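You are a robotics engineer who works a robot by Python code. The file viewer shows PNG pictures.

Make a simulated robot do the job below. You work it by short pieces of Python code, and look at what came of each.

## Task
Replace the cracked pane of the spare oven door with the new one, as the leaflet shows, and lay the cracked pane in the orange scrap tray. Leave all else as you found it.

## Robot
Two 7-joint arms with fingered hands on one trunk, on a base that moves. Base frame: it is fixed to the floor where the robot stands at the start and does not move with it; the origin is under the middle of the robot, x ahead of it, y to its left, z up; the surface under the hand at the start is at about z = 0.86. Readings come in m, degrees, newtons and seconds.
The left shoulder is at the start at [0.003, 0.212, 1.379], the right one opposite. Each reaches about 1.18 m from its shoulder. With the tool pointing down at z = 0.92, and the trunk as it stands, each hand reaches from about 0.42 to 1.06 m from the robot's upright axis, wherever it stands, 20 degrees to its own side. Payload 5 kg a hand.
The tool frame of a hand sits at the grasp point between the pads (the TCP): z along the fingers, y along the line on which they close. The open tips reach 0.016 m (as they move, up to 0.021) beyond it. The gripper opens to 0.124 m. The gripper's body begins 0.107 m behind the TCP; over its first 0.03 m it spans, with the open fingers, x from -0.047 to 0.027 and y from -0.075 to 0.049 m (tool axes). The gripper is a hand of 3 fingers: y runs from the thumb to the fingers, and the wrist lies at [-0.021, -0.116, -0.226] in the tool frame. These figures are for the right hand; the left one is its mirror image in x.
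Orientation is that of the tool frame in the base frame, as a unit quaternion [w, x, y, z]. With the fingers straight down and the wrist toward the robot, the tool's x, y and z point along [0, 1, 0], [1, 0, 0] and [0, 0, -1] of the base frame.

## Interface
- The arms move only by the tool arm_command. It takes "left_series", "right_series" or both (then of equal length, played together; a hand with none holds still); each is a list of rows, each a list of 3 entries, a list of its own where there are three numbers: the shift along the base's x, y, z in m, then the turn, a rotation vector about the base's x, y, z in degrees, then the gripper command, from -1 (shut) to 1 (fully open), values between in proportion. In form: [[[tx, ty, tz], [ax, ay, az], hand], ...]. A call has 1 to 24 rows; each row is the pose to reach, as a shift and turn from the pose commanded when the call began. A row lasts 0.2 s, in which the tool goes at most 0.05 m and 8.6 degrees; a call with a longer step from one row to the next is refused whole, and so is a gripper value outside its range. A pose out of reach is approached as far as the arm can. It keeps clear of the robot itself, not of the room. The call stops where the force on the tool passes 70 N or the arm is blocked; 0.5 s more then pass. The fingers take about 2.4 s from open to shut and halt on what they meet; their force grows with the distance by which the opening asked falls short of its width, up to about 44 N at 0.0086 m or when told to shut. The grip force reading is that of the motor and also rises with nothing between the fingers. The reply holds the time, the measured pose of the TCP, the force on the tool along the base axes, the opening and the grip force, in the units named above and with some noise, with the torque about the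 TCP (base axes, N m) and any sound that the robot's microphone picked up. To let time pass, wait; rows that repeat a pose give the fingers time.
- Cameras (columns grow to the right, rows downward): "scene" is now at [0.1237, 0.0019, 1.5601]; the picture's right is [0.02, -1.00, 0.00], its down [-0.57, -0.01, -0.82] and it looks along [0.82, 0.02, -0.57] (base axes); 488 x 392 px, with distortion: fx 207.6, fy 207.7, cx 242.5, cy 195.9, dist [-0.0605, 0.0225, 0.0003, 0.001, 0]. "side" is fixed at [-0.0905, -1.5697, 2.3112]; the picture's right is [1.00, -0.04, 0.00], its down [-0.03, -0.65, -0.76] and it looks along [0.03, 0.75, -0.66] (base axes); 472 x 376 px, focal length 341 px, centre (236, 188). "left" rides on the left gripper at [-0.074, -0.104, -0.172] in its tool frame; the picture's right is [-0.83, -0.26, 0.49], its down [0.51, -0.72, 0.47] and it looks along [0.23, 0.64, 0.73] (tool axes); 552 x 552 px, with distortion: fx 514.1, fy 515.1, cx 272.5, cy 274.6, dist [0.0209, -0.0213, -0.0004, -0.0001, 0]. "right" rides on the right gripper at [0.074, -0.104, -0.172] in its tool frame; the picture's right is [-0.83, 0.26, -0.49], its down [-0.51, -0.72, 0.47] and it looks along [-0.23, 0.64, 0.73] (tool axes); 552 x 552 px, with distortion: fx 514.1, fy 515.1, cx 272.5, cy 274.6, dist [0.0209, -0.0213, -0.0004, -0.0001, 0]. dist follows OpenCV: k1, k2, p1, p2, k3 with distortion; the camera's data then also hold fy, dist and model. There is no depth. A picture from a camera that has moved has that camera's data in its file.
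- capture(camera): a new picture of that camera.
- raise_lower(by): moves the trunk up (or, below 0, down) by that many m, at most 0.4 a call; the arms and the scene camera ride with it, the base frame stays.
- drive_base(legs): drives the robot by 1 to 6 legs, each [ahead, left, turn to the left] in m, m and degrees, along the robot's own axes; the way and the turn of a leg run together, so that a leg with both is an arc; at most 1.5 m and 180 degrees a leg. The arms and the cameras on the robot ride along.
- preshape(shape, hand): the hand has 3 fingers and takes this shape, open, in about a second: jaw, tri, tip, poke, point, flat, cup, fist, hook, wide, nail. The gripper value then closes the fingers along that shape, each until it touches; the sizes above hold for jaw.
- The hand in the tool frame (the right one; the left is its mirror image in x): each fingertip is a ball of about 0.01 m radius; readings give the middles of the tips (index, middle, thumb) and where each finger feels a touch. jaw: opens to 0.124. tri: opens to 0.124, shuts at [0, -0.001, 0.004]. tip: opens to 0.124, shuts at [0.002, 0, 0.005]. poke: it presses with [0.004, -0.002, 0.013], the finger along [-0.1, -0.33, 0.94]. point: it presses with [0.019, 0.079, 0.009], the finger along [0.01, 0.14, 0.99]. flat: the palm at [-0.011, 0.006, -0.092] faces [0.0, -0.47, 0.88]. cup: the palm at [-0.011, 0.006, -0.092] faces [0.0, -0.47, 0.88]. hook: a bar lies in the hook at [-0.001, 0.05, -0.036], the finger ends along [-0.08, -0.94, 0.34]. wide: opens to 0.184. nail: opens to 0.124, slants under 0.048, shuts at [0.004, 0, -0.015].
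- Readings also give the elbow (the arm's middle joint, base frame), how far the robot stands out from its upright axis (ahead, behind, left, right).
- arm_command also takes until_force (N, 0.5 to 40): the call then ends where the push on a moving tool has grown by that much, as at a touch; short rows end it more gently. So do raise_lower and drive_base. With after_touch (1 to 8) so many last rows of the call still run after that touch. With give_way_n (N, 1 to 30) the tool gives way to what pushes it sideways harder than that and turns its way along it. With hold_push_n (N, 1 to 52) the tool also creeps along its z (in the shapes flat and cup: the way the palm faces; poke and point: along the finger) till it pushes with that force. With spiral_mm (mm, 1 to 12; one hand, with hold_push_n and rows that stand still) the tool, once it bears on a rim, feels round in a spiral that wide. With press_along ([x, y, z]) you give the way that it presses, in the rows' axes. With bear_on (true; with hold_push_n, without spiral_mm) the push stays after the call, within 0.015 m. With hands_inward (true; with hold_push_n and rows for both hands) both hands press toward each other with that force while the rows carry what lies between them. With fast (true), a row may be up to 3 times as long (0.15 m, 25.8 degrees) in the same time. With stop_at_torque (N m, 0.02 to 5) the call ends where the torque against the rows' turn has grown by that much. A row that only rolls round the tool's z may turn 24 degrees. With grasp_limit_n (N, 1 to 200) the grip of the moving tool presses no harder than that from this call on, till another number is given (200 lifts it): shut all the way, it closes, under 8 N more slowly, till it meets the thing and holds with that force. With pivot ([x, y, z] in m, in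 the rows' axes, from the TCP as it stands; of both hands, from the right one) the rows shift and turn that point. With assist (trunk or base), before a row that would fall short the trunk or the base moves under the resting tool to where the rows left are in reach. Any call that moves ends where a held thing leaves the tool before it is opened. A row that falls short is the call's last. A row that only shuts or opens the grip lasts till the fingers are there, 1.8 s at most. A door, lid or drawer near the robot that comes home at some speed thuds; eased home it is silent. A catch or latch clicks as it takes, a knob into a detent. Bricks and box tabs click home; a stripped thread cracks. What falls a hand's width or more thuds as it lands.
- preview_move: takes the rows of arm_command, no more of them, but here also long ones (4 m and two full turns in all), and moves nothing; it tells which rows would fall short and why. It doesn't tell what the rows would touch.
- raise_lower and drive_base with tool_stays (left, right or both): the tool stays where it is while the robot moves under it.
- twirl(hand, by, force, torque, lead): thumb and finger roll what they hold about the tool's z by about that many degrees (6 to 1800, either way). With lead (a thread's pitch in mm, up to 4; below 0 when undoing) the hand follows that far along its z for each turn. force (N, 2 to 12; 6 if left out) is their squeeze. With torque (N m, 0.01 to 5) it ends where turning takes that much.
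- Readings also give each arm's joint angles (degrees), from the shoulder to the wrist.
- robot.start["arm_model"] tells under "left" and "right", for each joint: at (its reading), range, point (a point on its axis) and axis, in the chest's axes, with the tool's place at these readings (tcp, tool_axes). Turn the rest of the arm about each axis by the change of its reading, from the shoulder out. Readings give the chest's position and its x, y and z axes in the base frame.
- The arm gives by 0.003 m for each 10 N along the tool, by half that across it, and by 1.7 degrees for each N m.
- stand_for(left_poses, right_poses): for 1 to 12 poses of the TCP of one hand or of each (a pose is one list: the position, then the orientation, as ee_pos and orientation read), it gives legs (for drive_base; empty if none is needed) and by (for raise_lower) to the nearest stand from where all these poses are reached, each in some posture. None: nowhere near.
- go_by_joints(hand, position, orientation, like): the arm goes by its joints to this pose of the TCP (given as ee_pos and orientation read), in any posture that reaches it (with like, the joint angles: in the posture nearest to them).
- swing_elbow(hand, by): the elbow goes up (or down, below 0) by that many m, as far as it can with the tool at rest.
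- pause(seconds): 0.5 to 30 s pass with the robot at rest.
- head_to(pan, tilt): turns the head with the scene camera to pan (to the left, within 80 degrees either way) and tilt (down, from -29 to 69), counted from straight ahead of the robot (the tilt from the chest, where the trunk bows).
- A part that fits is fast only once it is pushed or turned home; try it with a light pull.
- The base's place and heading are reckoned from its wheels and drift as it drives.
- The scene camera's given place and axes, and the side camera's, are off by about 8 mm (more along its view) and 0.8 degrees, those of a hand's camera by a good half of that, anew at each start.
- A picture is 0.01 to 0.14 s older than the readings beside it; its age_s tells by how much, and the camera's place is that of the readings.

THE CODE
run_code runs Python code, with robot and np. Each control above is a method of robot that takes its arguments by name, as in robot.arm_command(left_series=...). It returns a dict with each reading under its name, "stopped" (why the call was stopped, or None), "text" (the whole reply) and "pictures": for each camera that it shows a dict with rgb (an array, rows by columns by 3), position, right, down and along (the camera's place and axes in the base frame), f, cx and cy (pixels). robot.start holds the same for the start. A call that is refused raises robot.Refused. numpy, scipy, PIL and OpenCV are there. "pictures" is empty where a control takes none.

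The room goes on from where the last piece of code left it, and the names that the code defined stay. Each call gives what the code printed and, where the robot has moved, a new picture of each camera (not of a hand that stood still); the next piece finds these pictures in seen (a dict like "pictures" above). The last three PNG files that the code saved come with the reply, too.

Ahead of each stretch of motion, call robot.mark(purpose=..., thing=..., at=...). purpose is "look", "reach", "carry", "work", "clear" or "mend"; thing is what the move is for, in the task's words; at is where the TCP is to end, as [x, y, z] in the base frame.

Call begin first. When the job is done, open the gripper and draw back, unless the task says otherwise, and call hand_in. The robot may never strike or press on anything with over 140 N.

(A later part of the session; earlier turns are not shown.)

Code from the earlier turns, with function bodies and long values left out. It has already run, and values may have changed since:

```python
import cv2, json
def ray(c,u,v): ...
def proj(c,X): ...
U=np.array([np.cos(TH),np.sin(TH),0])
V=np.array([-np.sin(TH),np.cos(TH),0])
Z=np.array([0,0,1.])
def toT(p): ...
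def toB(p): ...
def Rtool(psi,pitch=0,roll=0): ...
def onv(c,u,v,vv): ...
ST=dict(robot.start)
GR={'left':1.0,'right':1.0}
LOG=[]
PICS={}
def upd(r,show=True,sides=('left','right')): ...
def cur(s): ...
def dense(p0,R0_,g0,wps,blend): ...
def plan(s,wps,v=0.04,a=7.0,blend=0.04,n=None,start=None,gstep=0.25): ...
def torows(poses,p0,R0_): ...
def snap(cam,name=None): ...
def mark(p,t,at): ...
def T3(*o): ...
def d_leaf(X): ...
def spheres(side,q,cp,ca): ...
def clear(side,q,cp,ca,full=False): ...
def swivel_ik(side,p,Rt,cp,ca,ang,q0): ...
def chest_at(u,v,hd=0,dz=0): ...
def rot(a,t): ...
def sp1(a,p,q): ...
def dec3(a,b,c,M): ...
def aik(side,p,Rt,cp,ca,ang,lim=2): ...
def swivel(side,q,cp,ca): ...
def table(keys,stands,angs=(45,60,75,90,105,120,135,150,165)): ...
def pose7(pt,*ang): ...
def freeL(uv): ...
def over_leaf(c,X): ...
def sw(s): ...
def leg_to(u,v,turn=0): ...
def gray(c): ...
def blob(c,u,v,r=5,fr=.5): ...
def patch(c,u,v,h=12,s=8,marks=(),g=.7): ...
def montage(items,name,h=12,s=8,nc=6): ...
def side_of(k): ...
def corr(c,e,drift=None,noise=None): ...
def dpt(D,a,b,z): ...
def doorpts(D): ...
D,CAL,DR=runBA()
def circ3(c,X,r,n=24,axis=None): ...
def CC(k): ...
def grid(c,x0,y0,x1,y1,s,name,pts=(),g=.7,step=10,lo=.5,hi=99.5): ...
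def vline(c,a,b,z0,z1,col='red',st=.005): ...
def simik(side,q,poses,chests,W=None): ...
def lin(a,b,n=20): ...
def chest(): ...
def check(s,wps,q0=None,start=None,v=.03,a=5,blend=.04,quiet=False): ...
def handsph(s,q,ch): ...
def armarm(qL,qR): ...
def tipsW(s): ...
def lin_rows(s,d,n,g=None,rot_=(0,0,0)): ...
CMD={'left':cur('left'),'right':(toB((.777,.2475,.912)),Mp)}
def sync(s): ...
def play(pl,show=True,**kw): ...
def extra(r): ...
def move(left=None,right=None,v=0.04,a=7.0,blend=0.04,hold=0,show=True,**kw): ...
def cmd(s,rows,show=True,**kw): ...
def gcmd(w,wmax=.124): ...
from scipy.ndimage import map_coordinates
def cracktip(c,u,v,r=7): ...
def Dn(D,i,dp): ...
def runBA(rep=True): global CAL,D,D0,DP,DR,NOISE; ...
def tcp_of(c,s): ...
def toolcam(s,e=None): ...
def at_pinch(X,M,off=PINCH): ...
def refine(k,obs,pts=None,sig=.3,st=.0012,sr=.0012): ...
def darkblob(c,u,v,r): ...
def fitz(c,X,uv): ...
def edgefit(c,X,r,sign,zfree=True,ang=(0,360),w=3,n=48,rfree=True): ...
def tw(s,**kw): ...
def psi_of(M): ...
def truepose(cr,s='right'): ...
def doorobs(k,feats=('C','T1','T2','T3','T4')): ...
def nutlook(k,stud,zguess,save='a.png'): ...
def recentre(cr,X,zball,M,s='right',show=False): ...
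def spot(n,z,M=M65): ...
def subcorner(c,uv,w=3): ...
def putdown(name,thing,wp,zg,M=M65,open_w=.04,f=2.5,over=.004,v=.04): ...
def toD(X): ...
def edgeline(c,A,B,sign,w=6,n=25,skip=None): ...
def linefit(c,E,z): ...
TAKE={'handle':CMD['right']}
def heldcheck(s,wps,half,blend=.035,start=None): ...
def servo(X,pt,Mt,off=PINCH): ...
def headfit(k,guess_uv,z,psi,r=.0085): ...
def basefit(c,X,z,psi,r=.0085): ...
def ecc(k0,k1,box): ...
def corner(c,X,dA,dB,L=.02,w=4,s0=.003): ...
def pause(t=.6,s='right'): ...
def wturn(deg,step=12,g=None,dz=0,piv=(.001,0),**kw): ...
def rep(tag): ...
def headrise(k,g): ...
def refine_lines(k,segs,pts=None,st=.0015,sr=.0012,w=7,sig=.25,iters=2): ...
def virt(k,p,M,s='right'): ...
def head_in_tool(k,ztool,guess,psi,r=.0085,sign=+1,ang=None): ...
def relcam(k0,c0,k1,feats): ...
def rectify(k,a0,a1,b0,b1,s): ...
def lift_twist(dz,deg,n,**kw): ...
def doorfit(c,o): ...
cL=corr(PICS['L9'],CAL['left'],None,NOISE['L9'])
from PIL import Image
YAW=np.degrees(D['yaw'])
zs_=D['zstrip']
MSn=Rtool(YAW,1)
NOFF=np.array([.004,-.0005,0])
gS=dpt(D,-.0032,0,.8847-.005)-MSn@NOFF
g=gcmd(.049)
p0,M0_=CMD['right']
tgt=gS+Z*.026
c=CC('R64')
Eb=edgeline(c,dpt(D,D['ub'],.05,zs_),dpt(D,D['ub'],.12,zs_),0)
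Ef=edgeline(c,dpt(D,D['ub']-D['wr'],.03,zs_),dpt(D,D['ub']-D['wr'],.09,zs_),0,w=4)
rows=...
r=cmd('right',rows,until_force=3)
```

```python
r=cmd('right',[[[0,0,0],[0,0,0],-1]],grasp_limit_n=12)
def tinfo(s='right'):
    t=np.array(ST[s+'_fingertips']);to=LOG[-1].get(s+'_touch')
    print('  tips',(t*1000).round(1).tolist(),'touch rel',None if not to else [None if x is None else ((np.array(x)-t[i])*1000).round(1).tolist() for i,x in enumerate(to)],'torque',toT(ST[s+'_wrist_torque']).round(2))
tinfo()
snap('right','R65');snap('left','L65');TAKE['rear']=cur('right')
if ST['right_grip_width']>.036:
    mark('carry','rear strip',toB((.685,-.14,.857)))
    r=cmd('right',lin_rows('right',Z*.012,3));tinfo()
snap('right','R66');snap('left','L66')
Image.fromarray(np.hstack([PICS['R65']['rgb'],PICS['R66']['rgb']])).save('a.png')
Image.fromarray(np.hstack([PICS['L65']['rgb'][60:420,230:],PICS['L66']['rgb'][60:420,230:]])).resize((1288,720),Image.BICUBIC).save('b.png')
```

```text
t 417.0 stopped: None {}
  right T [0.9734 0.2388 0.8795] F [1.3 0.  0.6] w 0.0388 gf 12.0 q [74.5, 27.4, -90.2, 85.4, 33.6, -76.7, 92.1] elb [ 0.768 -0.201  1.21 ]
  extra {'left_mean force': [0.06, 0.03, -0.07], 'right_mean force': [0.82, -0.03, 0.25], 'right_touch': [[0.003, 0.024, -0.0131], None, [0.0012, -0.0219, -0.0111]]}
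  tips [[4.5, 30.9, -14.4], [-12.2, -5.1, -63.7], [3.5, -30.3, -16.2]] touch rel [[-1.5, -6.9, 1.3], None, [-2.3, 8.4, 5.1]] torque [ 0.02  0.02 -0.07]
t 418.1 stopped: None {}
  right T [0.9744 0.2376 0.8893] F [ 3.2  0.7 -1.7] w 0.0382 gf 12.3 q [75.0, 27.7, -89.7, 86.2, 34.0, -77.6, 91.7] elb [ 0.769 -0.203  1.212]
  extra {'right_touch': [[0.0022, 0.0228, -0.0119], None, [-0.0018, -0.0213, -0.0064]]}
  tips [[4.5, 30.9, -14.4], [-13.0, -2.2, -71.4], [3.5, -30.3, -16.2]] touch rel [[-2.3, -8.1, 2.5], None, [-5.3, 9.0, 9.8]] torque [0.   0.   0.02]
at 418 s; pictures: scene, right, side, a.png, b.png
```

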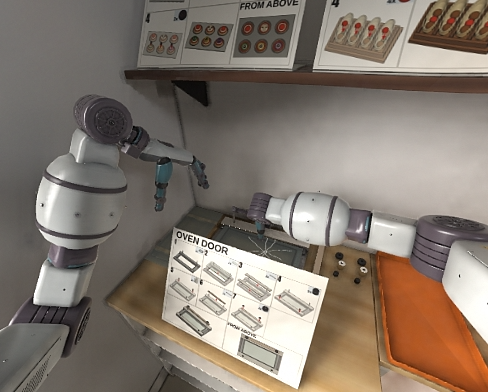

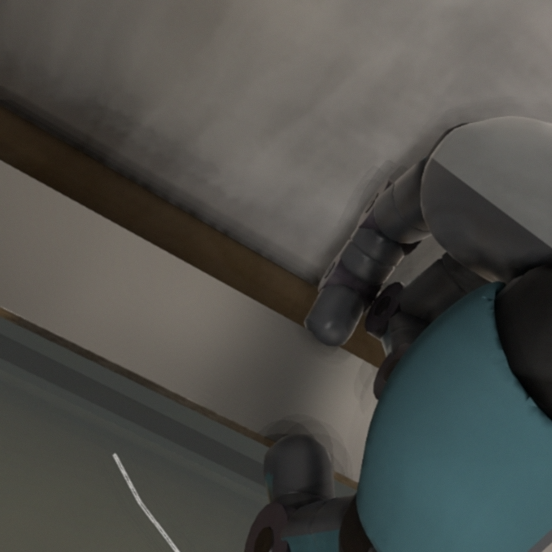

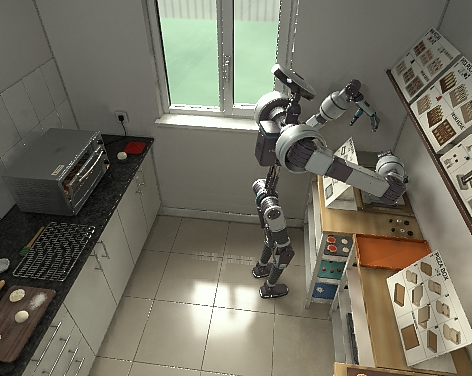

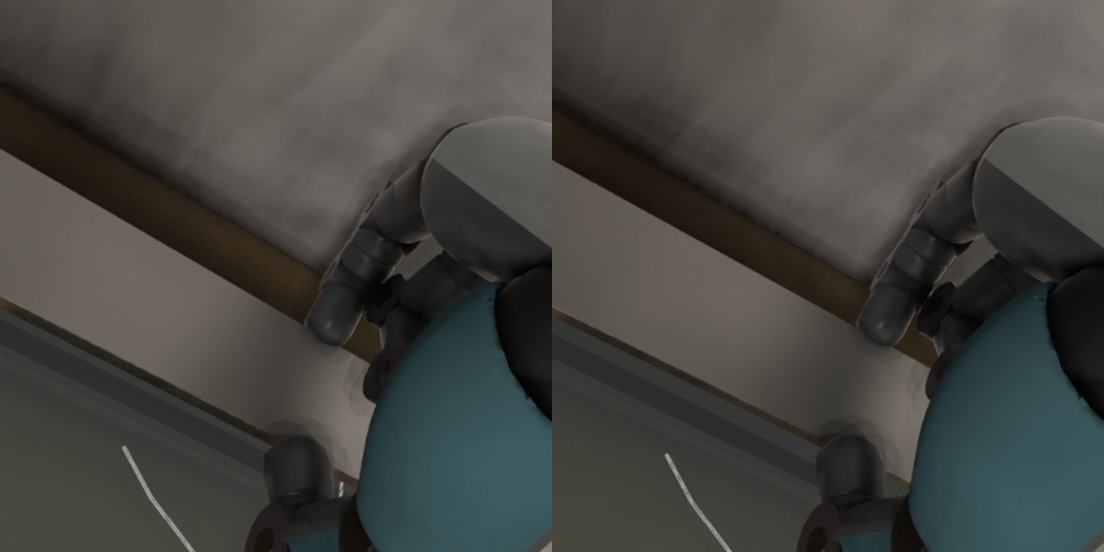

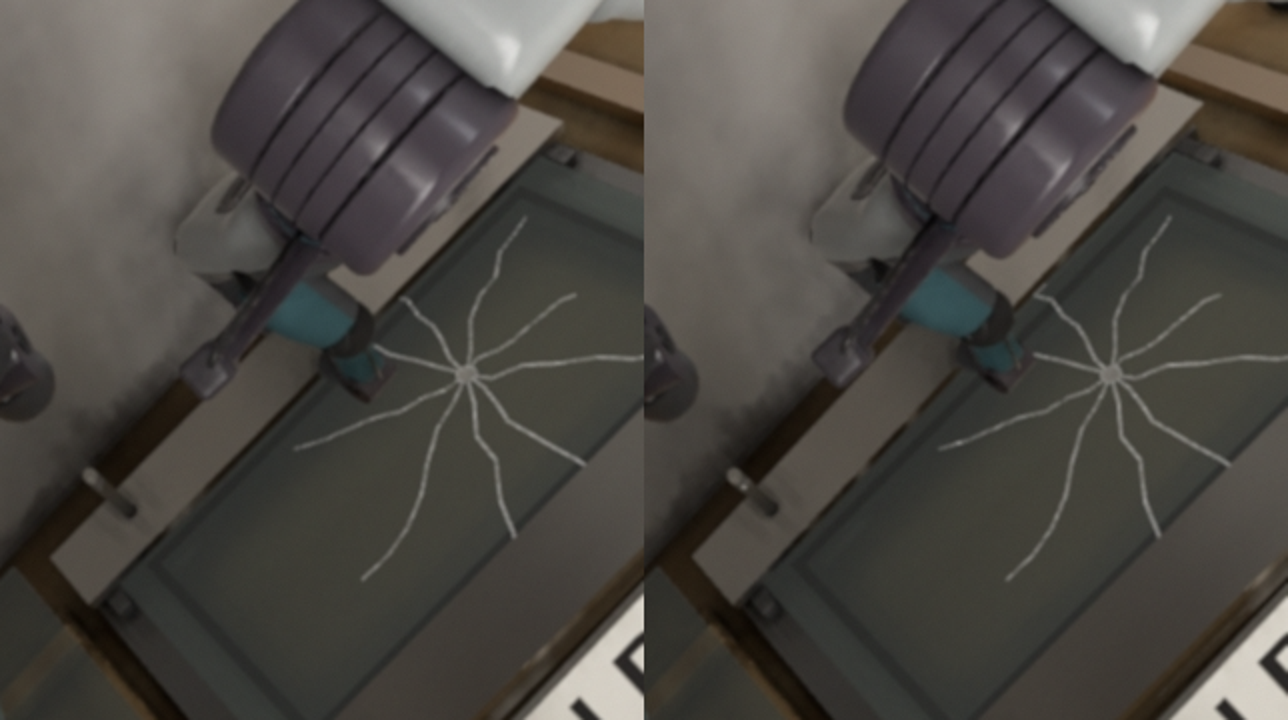

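```python
def stripfit(k,a0,w,b0=.03,b1=.10,z=None,off=None):
    pass
rows=[[U*.002*min(1,(i+1)/1)+Z*.005*(i+1),U*2*(i+1)/4,-1] for i in range(4)]
r=cmd('right',rows);tinfo()
snap('right','R67');snap('left','L67')
Image.fromarray(np.hstack([PICS['R66']['rgb'],PICS['R67']['rgb']])).save('a.png')
c=dict(cL);c['rgb']=PICS['L67']['rgb']
marks=[(*proj(c,dpt(D,a,b,z))[0],col) for z,col in((.8923,'red'),(.9023,'yellow'),(.9123,'lime'),(.9223,'cyan'),(.9323,'magenta')) for a in(D['ub'],D['ub']-D['wr']) for b in(-.195,.195)]
grid(c,225,60,552,400,3,'b.png',marks,step=50)
```

```text
t 419.1 stopped: None {}
  right T [0.9745 0.2382 0.9089] F [-2.8  1.1 -2.2] w 0.0378 gf 12.1 q [75.4, 29.1, -88.2, 88.0, 34.9, -77.3, 91.4] elb [ 0.773 -0.213  1.217]
  extra {'right_touch': [[0.0018, 0.0216, -0.0119], None, [-0.0022, -0.0229, -0.0052]]}
  tips [[4.4, 28.6, -14.9], [-13.0, -2.2, -71.4], [3.5, -30.3, -16.2]] touch rel [[-2.6, -7.0, 3.0], None, [-5.7, 7.4, 11.0]] torque [-0.02 -0.02  0.02]
at 419 s; pictures: scene, right, side, a.png, b.png
```

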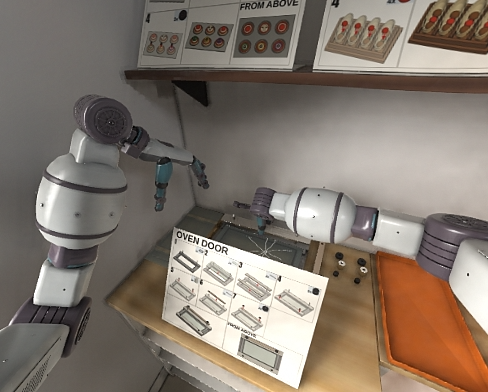

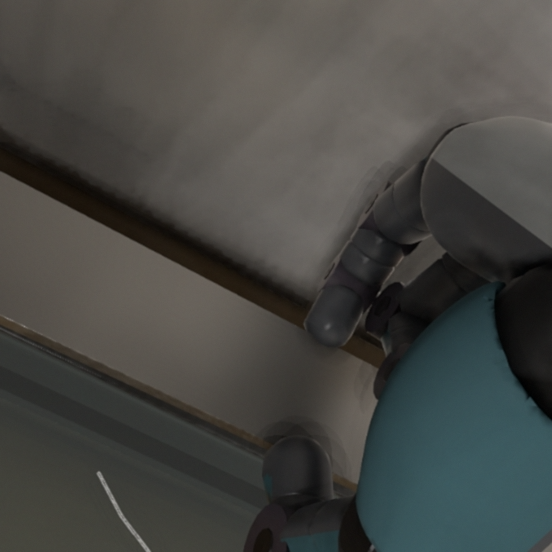

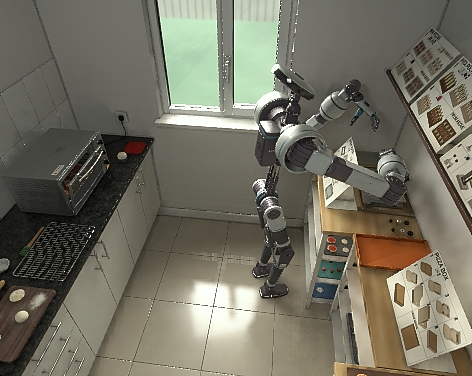

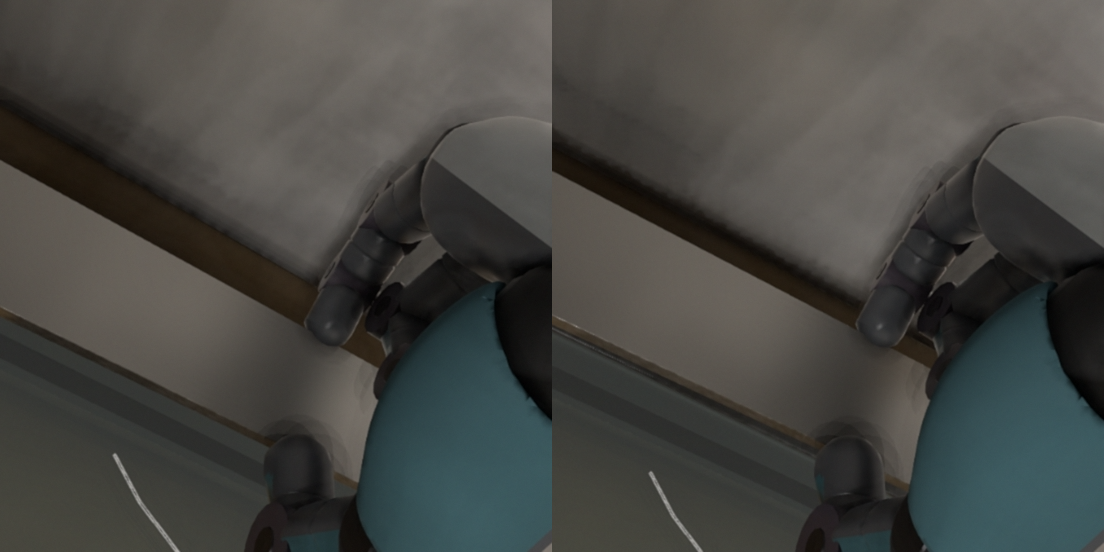

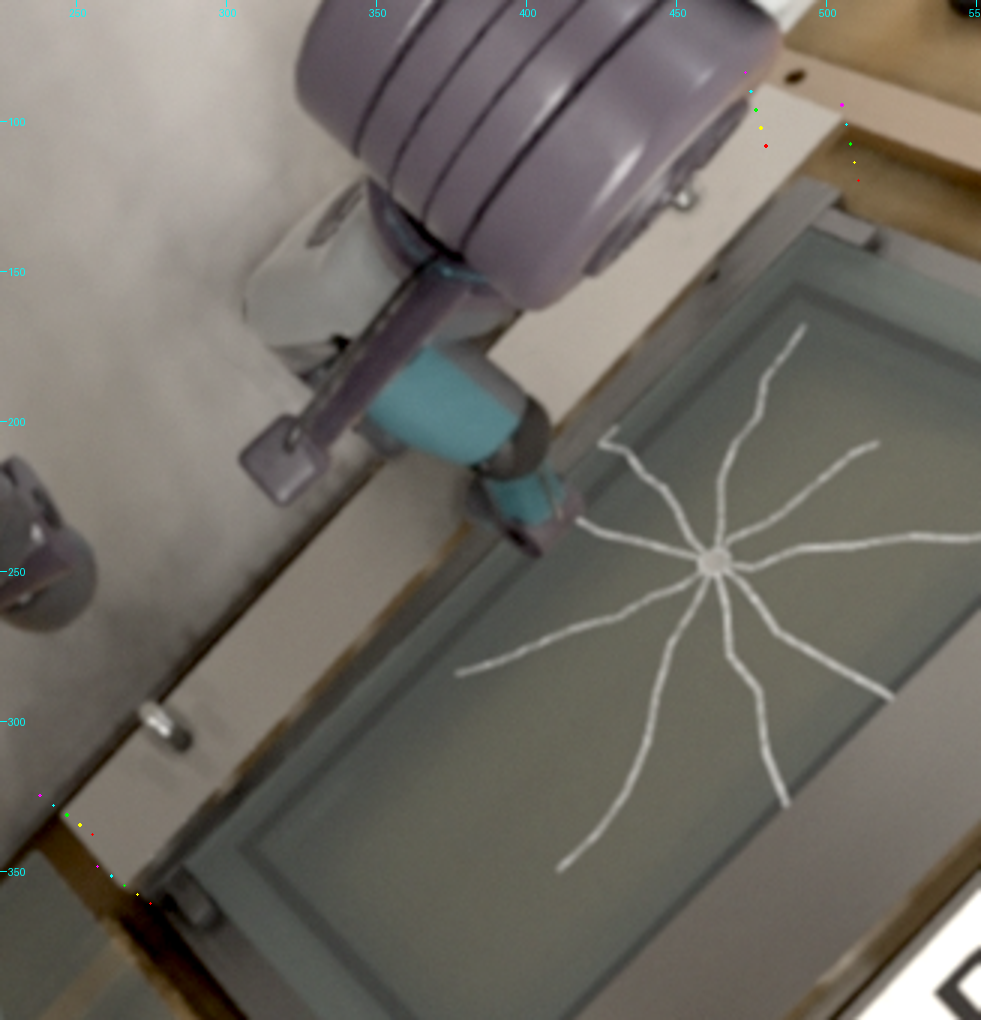

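```python
def edge2d(c,p,q,sign=0,w=5,n=14):
    g=cv2.GaussianBlur(gray(c),(0,0),.7);p=np.array(p,float);q=np.array(q,float);d=(q-p)/np.linalg.norm(q-p);nn=np.array([d[1],-d[0]]);E=[]
    for t in np.linspace(0,1,n):
        a=p+(q-p)*t;o=np.arange(-w,w+.01,.1)
        pr=np.mean([map_coordinates(g,[a[1]+nn[1]*o+d[1]*k,a[0]+nn[0]*o+d[0]*k],order=3,mode='nearest',prefilter=False) for k in(-2,-1,0,1,2)],0)
        dd=np.gradient(pr);dd=dd*sign if sign else np.abs(dd);E.append(a+nn*o[dd.argmax()])
    return np.array(E)
def on_y(tc,e,y):
    o,r=ray(tc,*e);return o+r*(y-o[1])/r[1]
tc=toolcam('right')
G={'R65':(((5,154),(290,314)),((5,302),(240,423))),'R66':(((5,164),(290,316)),((5,311),(240,425))),'R67':(((5,174),(290,320)),((5,317),(240,430)))}
for k,(b_,f_) in G.items():
    out=[]
    for seg,y,sg in((b_,.0228,-1),(f_,-.0222,1)):
        E=edge2d(PICS[k],*seg,sign=sg,w=4);X=np.array([on_y(tc,e,y) for e in E]);co=np.polyfit(X[:,0],X[:,2],1)
        out.append(((np.polyval(co,.004)*1000).round(1),np.degrees(co[0]).round(2),(np.std(X[:,2]-np.polyval(co,X[:,0]))*1000).round(2)))
    print(k,out)
ims=[]
for k in G:
    grid(PICS[k],200,380,380,520,4,'t.png',step=20);ims.append(np.array(Image.open('t.png')))
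Image.fromarray(np.hstack(ims)).save('a.png')
```

```text
R65 [(np.float64(-14.2), np.float64(-0.14), np.float64(0.03)), (np.float64(-12.2), np.float64(-0.18), np.float64(0.08))]
R66 [(np.float64(-13.6), np.float64(1.92), np.float64(0.03)), (np.float64(-9.1), np.float64(1.84), np.float64(0.09))]
R67 [(np.float64(-12.5), np.float64(3.88), np.float64(0.04)), (np.float64(-6.6), np.float64(3.65), np.float64(0.16))]
at 419 s; pictures: t.png
```

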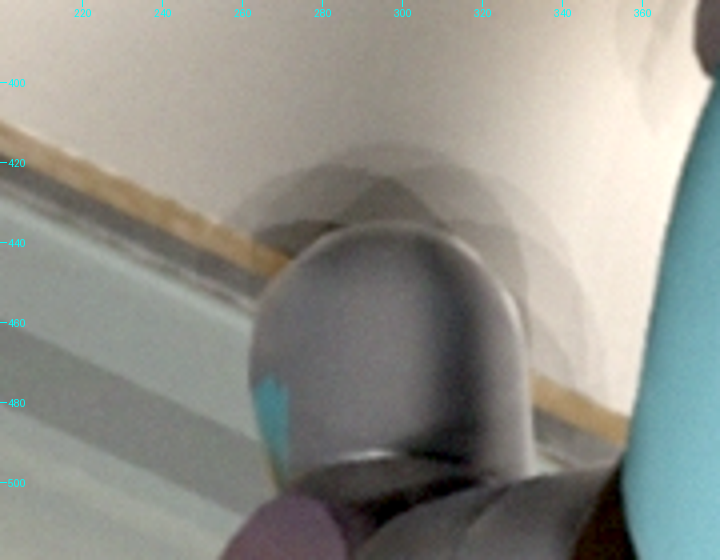

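```python
mark('mend','rear strip',gS)
rows=[[-U*.001-Z*d,-U*2*min(1,(i+1)/4),-1] for i,d in enumerate([.005,.010,.015,.020,.024,.027,.030,.033])]
r=cmd('right',rows,until_force=4);tinfo()
snap('right','R68');snap('left','L68')
c=dict(cL);c['rgb']=PICS['L68']['rgb'];grid(c,225,60,552,400,3,'b.png',marks,step=50)
```

```text
t 421.4 stopped: stopped in row 8 (right hand): the force on the tool changed by as much as was asked; the commanded pose now lies on the row's line, as far along as the tool got {}
  right T [0.9751 0.2391 0.8826] F [ 1.2 -0.9  0.5] w 0.0378 gf 11.9 q [74.5, 27.5, -89.8, 85.5, 33.8, -76.8, 91.7] elb [ 0.771 -0.201  1.209]
  extra {'right_touch': [[0.0029, 0.0217, -0.0138], None, [-0.0014, -0.0218, -0.007]]}
  tips [[4.4, 28.6, -14.9], [-13.0, -2.2, -71.4], [3.5, -30.3, -16.2]] touch rel [[-1.5, -6.9, 1.1], None, [-4.9, 8.5, 9.2]] torque [ 0.03  0.06 -0.02]
at 421 s; pictures: scene, right, side, b.png
```

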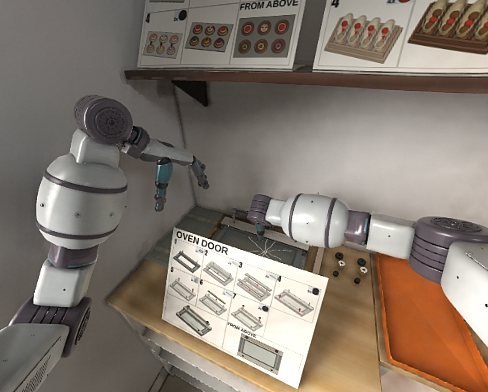

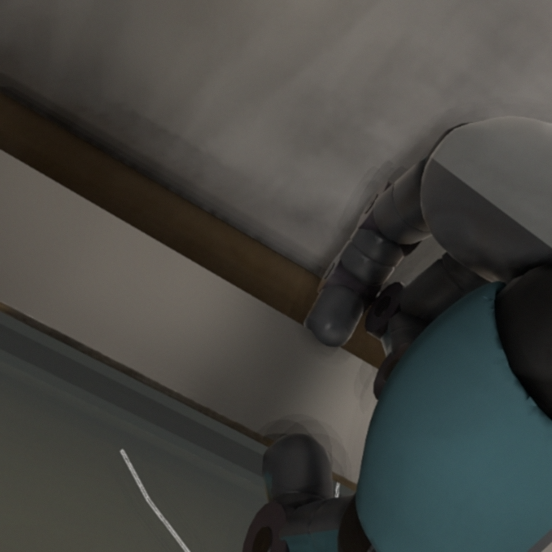

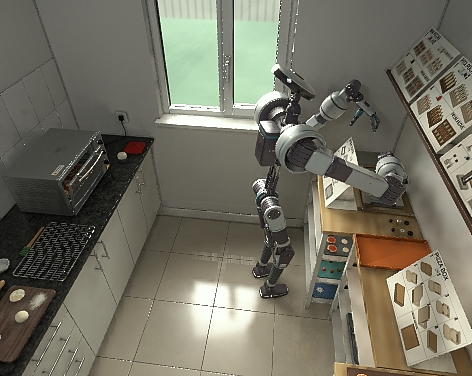

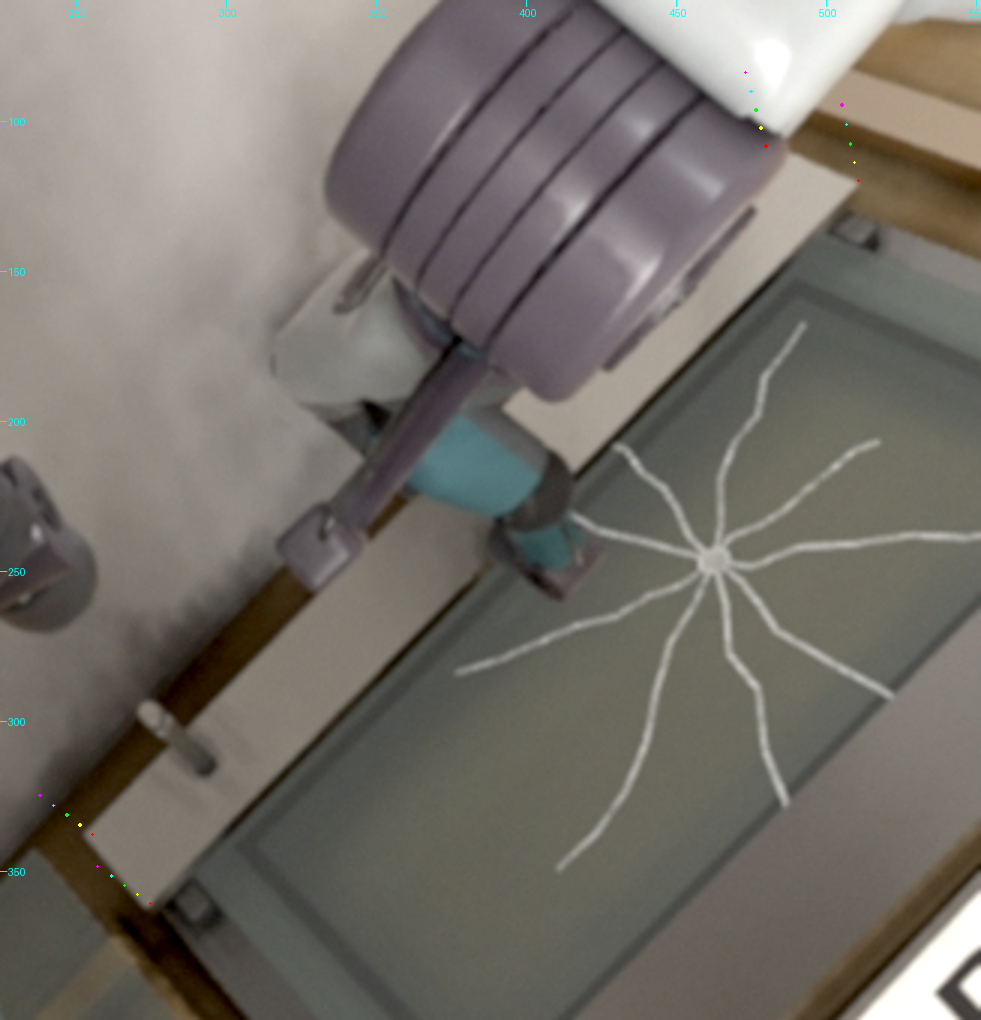

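```python
g=gcmd(.048)
cmd('right',[[[0,0,0],[0,0,0],g],[V*.003-Z*.002,[0,0,0],g]],show=False)
r=cmd('right',[[[0,0,0],[0,0,0],g]]*5,hold_push_n=4);tinfo()
r=cmd('right',[[[0,0,0],[0,0,0],-1]]*3,hold_push_n=4,grasp_limit_n=6);tinfo()
snap('right','R69')
def stripz(k,b_=((5,154),(290,314)),f_=((5,302),(240,423)),w=5):
    out=[]
    for seg,y,sg in((b_,.0228,-1),(f_,-.0222,1)):
        E=edge2d(PICS[k],*seg,sign=sg,w=w);X=np.array([on_y(tc,e,y) for e in E]);co=np.polyfit(X[:,0],X[:,2],1)
        out.append([float((np.polyval(co,.004)*1000).round(1)),float(np.degrees(co[0]).round(2)),float((np.std(X[:,2]-np.polyval(co,X[:,0]))*1000).round(2))])
    print(k,'outer',out[0],'thumb side',out[1])
stripz('R69',((5,150),(290,311)),((5,299),(240,421)))
```

```text
t 424.2 stopped: None {}
  right T [0.973  0.243  0.8774] F [-0.1  1.4  4.6] w 0.0483 gf 0.1 q [74.1, 26.9, -89.8, 84.7, 33.5, -76.6, 91.7] elb [ 0.768 -0.196  1.206]
  extra {'left_mean force': [-0.02, -0.13, 0.09], 'right_mean force': [-0.17, 0.34, 2.03], 'right_touch': [None, None, [-0.0028, -0.0265, -0.0061]]}
  tips [[2.6, 33.7, -14.1], [-12.8, -4.1, -56.0], [2.5, -34.3, -17.5]] touch rel [None, None, [-5.3, 7.8, 11.4]] torque [-0.03  0.13  0.  ]
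t 426.0 stopped: None {}
  right T [0.9731 0.2427 0.877 ] F [1.  0.4 3.5] w 0.0408 gf 6.7 q [74.0, 26.9, -89.7, 84.7, 33.5, -76.6, 91.6] elb [ 0.768 -0.196  1.206]
  extra {'left_mean force': [-0.33, 0.09, -0.04], 'right_mean force': [0.7, -0.48, 3.76], 'right_touch': [[0.0026, 0.0222, -0.0136], None, [0.0016, -0.0252, -0.0105]]}
  tips [[4.0, 30.2, -14.9], [-12.8, -5.0, -69.6], [2.5, -29.4, -17.1]] touch rel [[-1.4, -8.0, 1.3], None, [-0.9, 4.2, 6.6]] torque [-0.    0.18  0.02]
R69 outer [-16.7, -0.24, 0.02] thumb side [-14.5, -0.63, 0.02]
at 426 s; pictures: scene, right, side
```

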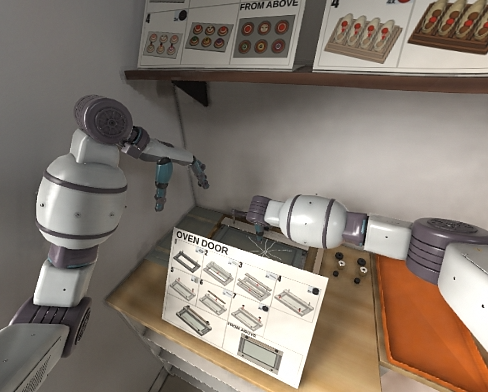

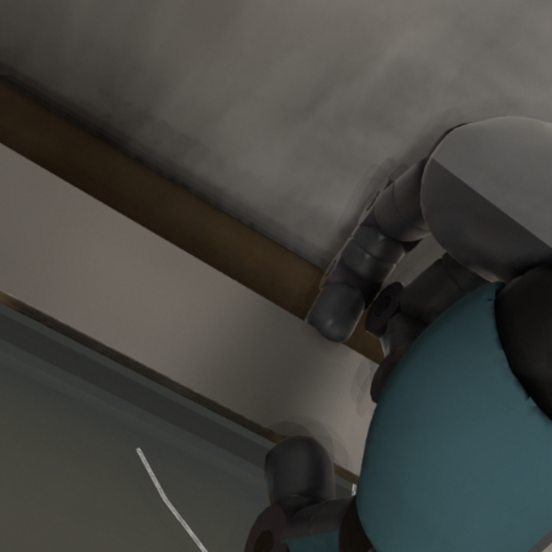

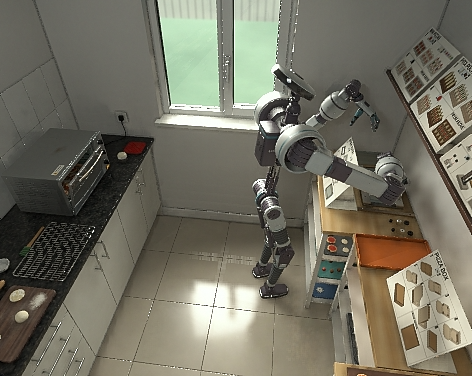

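```python
r=cmd('right',[[[0,0,0],[0,0,0],-1]]*2,hold_push_n=4,grasp_limit_n=20);tinfo()
snap('right','R70');stripz('R70',((5,150),(290,311)),((5,299),(240,421)));TAKE['rear']=cur('right')
mark('carry','rear strip',toB((.685,-.14,.857)))
r=cmd('right',lin_rows('right',Z*.024,4));tinfo()
snap('right','R71');snap('left','L71')
c=dict(cL);c['rgb']=PICS['L71']['rgb'];grid(c,225,60,552,400,3,'b.png',marks,step=50)
Image.fromarray(np.hstack([PICS['R70']['rgb'],PICS['R71']['rgb']])).save('a.png')
```

```text
t 426.7 stopped: None {}
  right T [0.9743 0.2436 0.8776] F [2.7 0.8 3.7] w 0.0396 gf 19.9 q [74.1, 26.9, -89.7, 84.6, 33.6, -76.6, 91.6] elb [ 0.768 -0.196  1.206]
  extra {'left_mean force': [-0.16, 0.05, -0.28], 'right_mean force': [1.99, 0.09, 3.29], 'right_touch': [[0.002, 0.0231, -0.0138], None, [0.0008, -0.0239, -0.0109]]}
  tips [[4.0, 30.2, -14.9], [-13.4, -2.1, -70.4], [2.5, -29.4, -17.1]] touch rel [[-2.0, -7.1, 1.1], None, [-1.7, 5.5, 6.2]] torque [-0.01  0.22 -0.03]
R70 outer [-16.8, -0.06, 0.02] thumb side [-14.7, -0.35, 0.05]
t 428.0 stopped: None {}
  right T [0.9743 0.2418 0.8976] F [ 3.8 -0.7 -2.2] w 0.0371 gf 20.0 q [74.9, 27.5, -88.6, 86.3, 34.2, -78.3, 91.0] elb [ 0.771 -0.202  1.211]
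  extra {'right_touch': [[0.0033, 0.0217, -0.0145], None, [-0.0012, -0.0224, -0.0052]]}
  tips [[3.9, 28.0, -14.6], [-13.4, -2.1, -70.4], [2.6, -29.9, -15.4]] touch rel [[-0.6, -6.3, 0.1], None, [-3.8, 7.5, 10.2]] torque [ 0.04  0.04 -0.06]
at 428 s; pictures: scene, right, side, b.png, a.png
```

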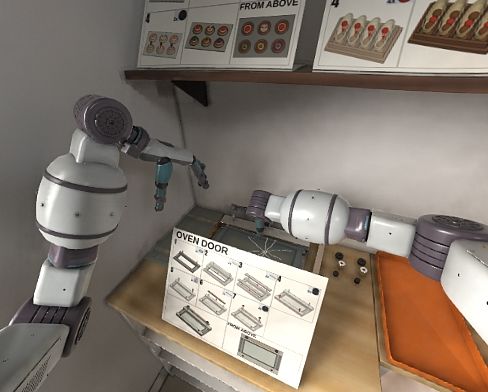

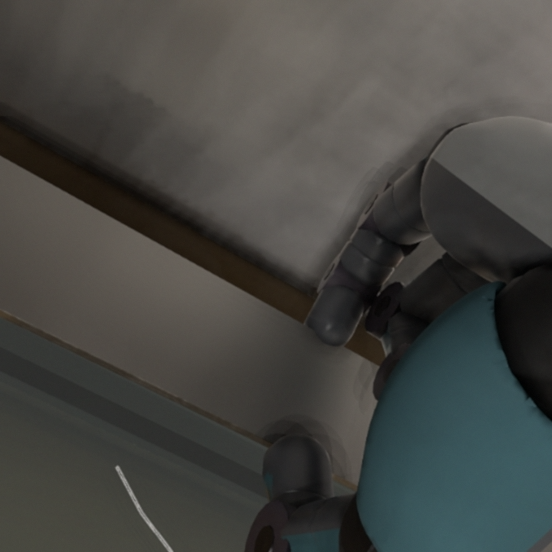

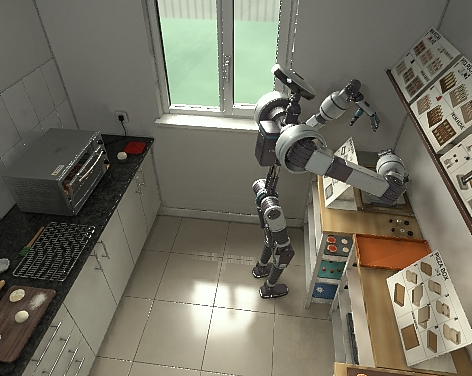

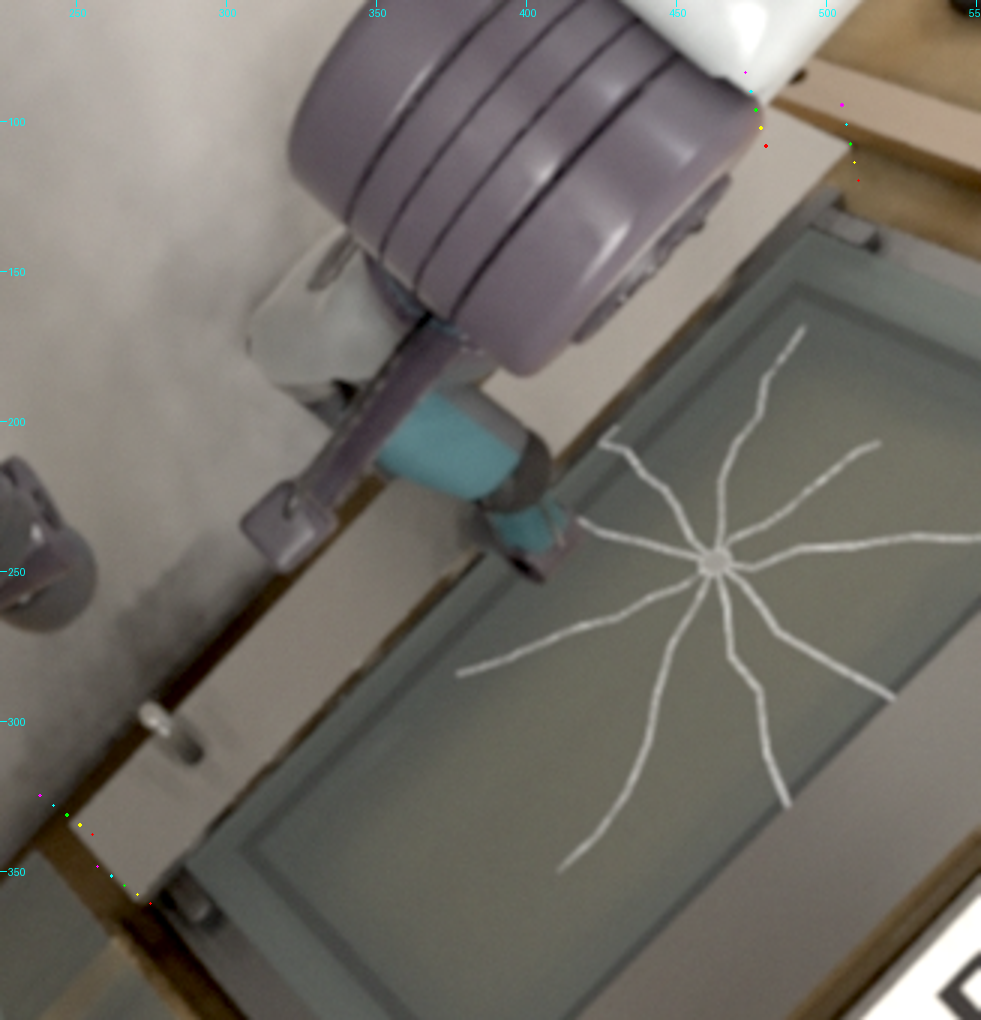

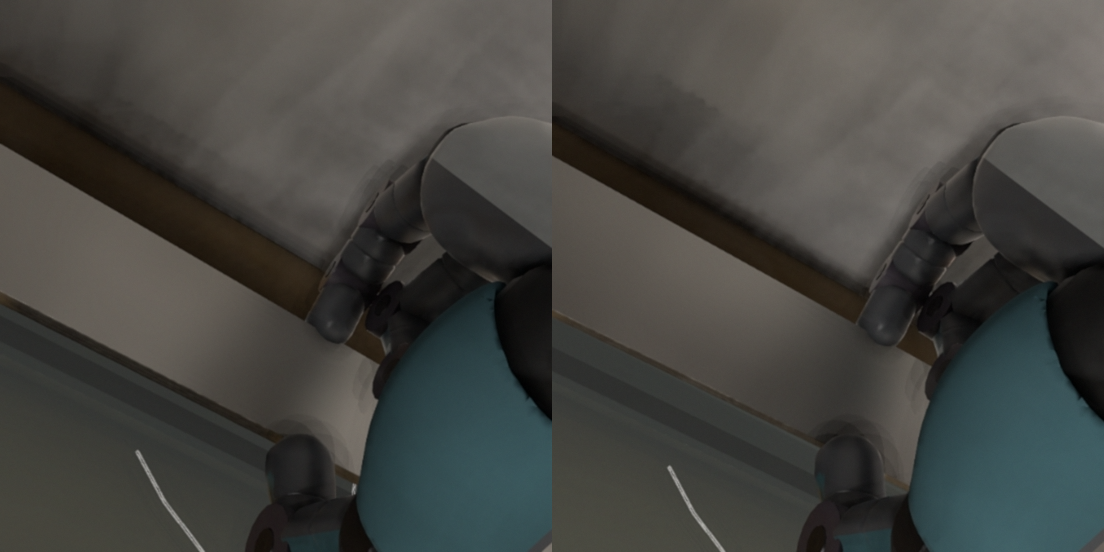

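```python
stripz('R71',((5,160),(290,315)),((5,313),(240,427)))
rows=[[U*.001+Z*.0065*(i+1),[0,0,0],-1] for i in range(4)]
r=cmd('right',rows);tinfo()
snap('right','R72');snap('left','L72')
stripz('R72',((5,162),(290,316)),((5,314),(240,428)))
c=dict(cL);c['rgb']=PICS['L72']['rgb']
marks=[(*proj(c,dpt(D,a,b,z))[0],col) for z,col in((.8923,'red'),(.9023,'yellow'),(.9123,'lime'),(.9223,'cyan'),(.9323,'magenta'),(.9423,'white'),(.9523,'orange')) for a in(D['ub'],D['ub']-D['wr']) for b in(-.194,.196)]
grid(c,225,60,552,400,3,'b.png',marks,step=50)
Image.fromarray(np.hstack([PICS['R71']['rgb'],PICS['R72']['rgb']])).save('a.png')
```

```text
R71 outer [-15.2, 1.7, 0.03] thumb side [-6.8, 1.7, 0.14]
t 429.9 stopped: None {}
  right T [0.9746 0.243  0.927 ] F [ 0.5  0.8 -1.5] w 0.0371 gf 20.1 q [76.7, 28.2, -88.3, 88.1, 35.8, -80.1, 90.6] elb [ 0.772 -0.207  1.229]
  extra {'right_touch': [[0.0047, 0.0224, -0.0136], None, [-0.0022, -0.0227, -0.0058]]}
  tips [[3.9, 28.0, -14.6], [-13.4, -2.1, -70.4], [2.6, -29.9, -15.4]] touch rel [[0.8, -5.6, 1.0], None, [-4.8, 7.2, 9.6]] torque [-0.04  0.04 -0.09]
R72 outer [-12.3, 1.35, 1.34] thumb side [-4.5, 2.84, 0.83]
at 430 s; pictures: scene, right, side, b.png, a.png
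```

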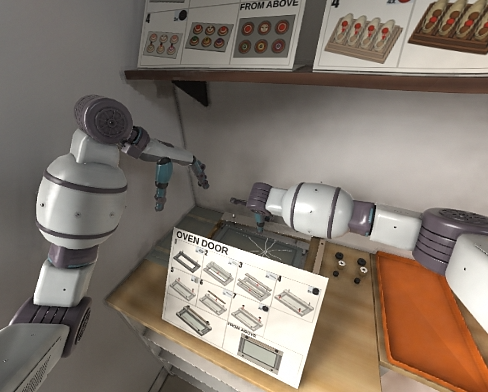

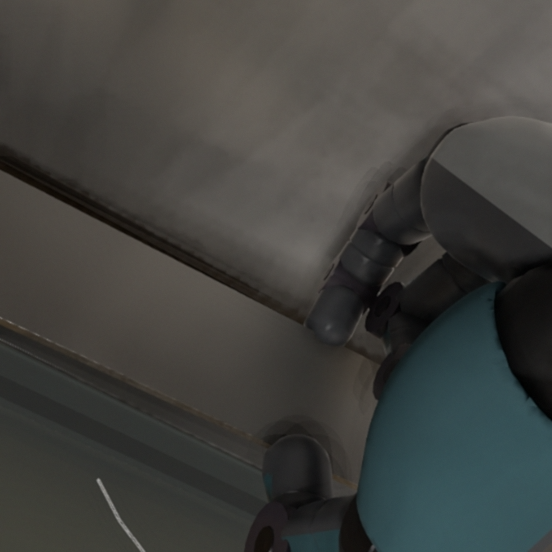

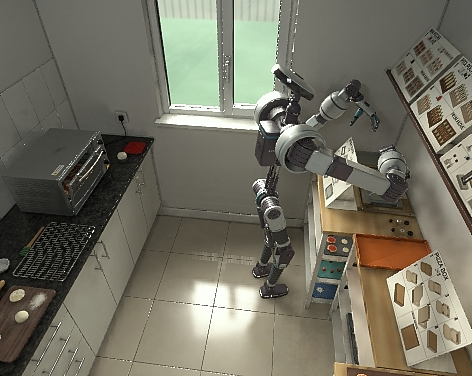

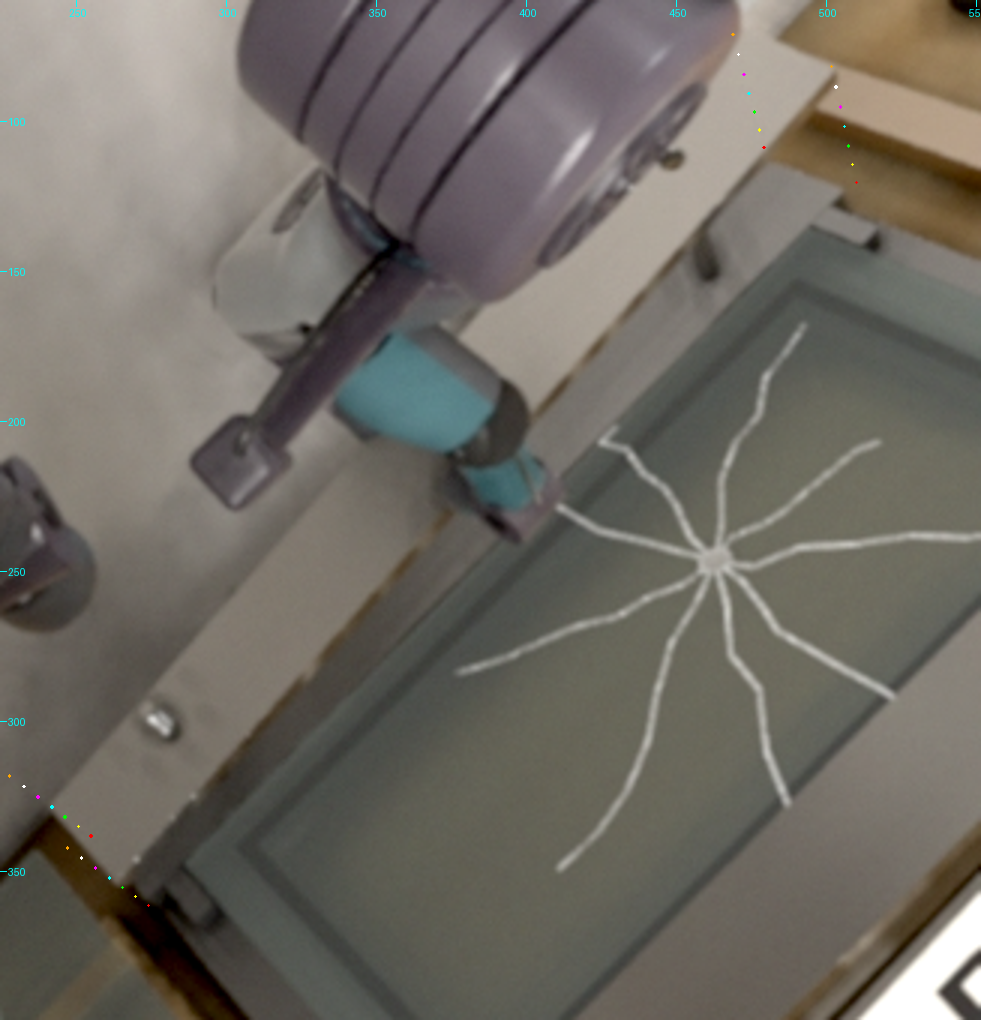

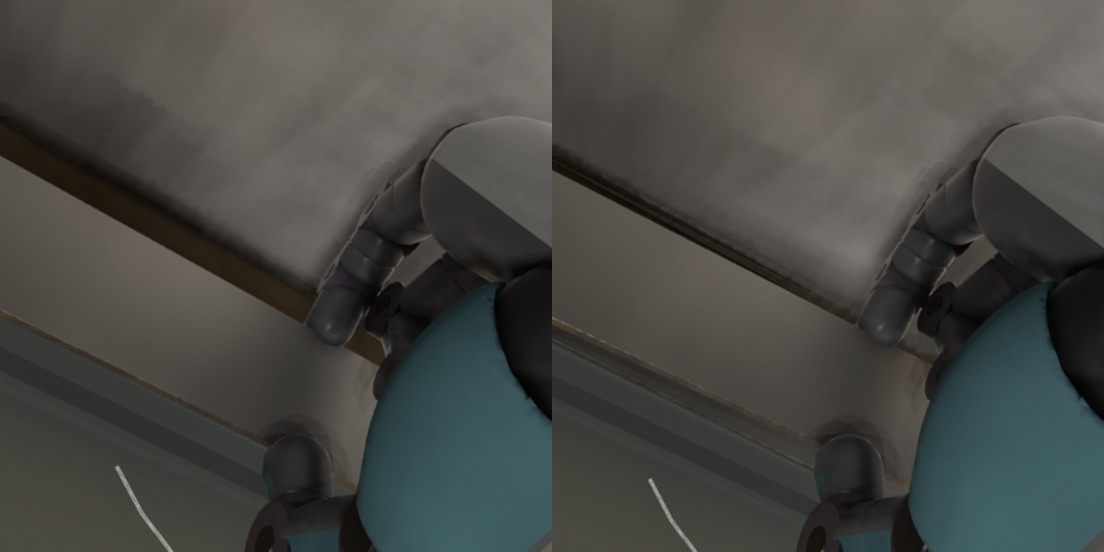

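```python
c=dict(cL);c['rgb']=PICS['L72']['rgb']
grid(c,230,280,310,370,10,'a.png',step=10)
grid(c,430,55,520,160,9,'b.png',step=10)
grid(PICS['R72'],0,300,300,480,4,'c.png',step=20,hi=97)
```

```text
at 430 s; pictures: a.png, b.png, c.png
```

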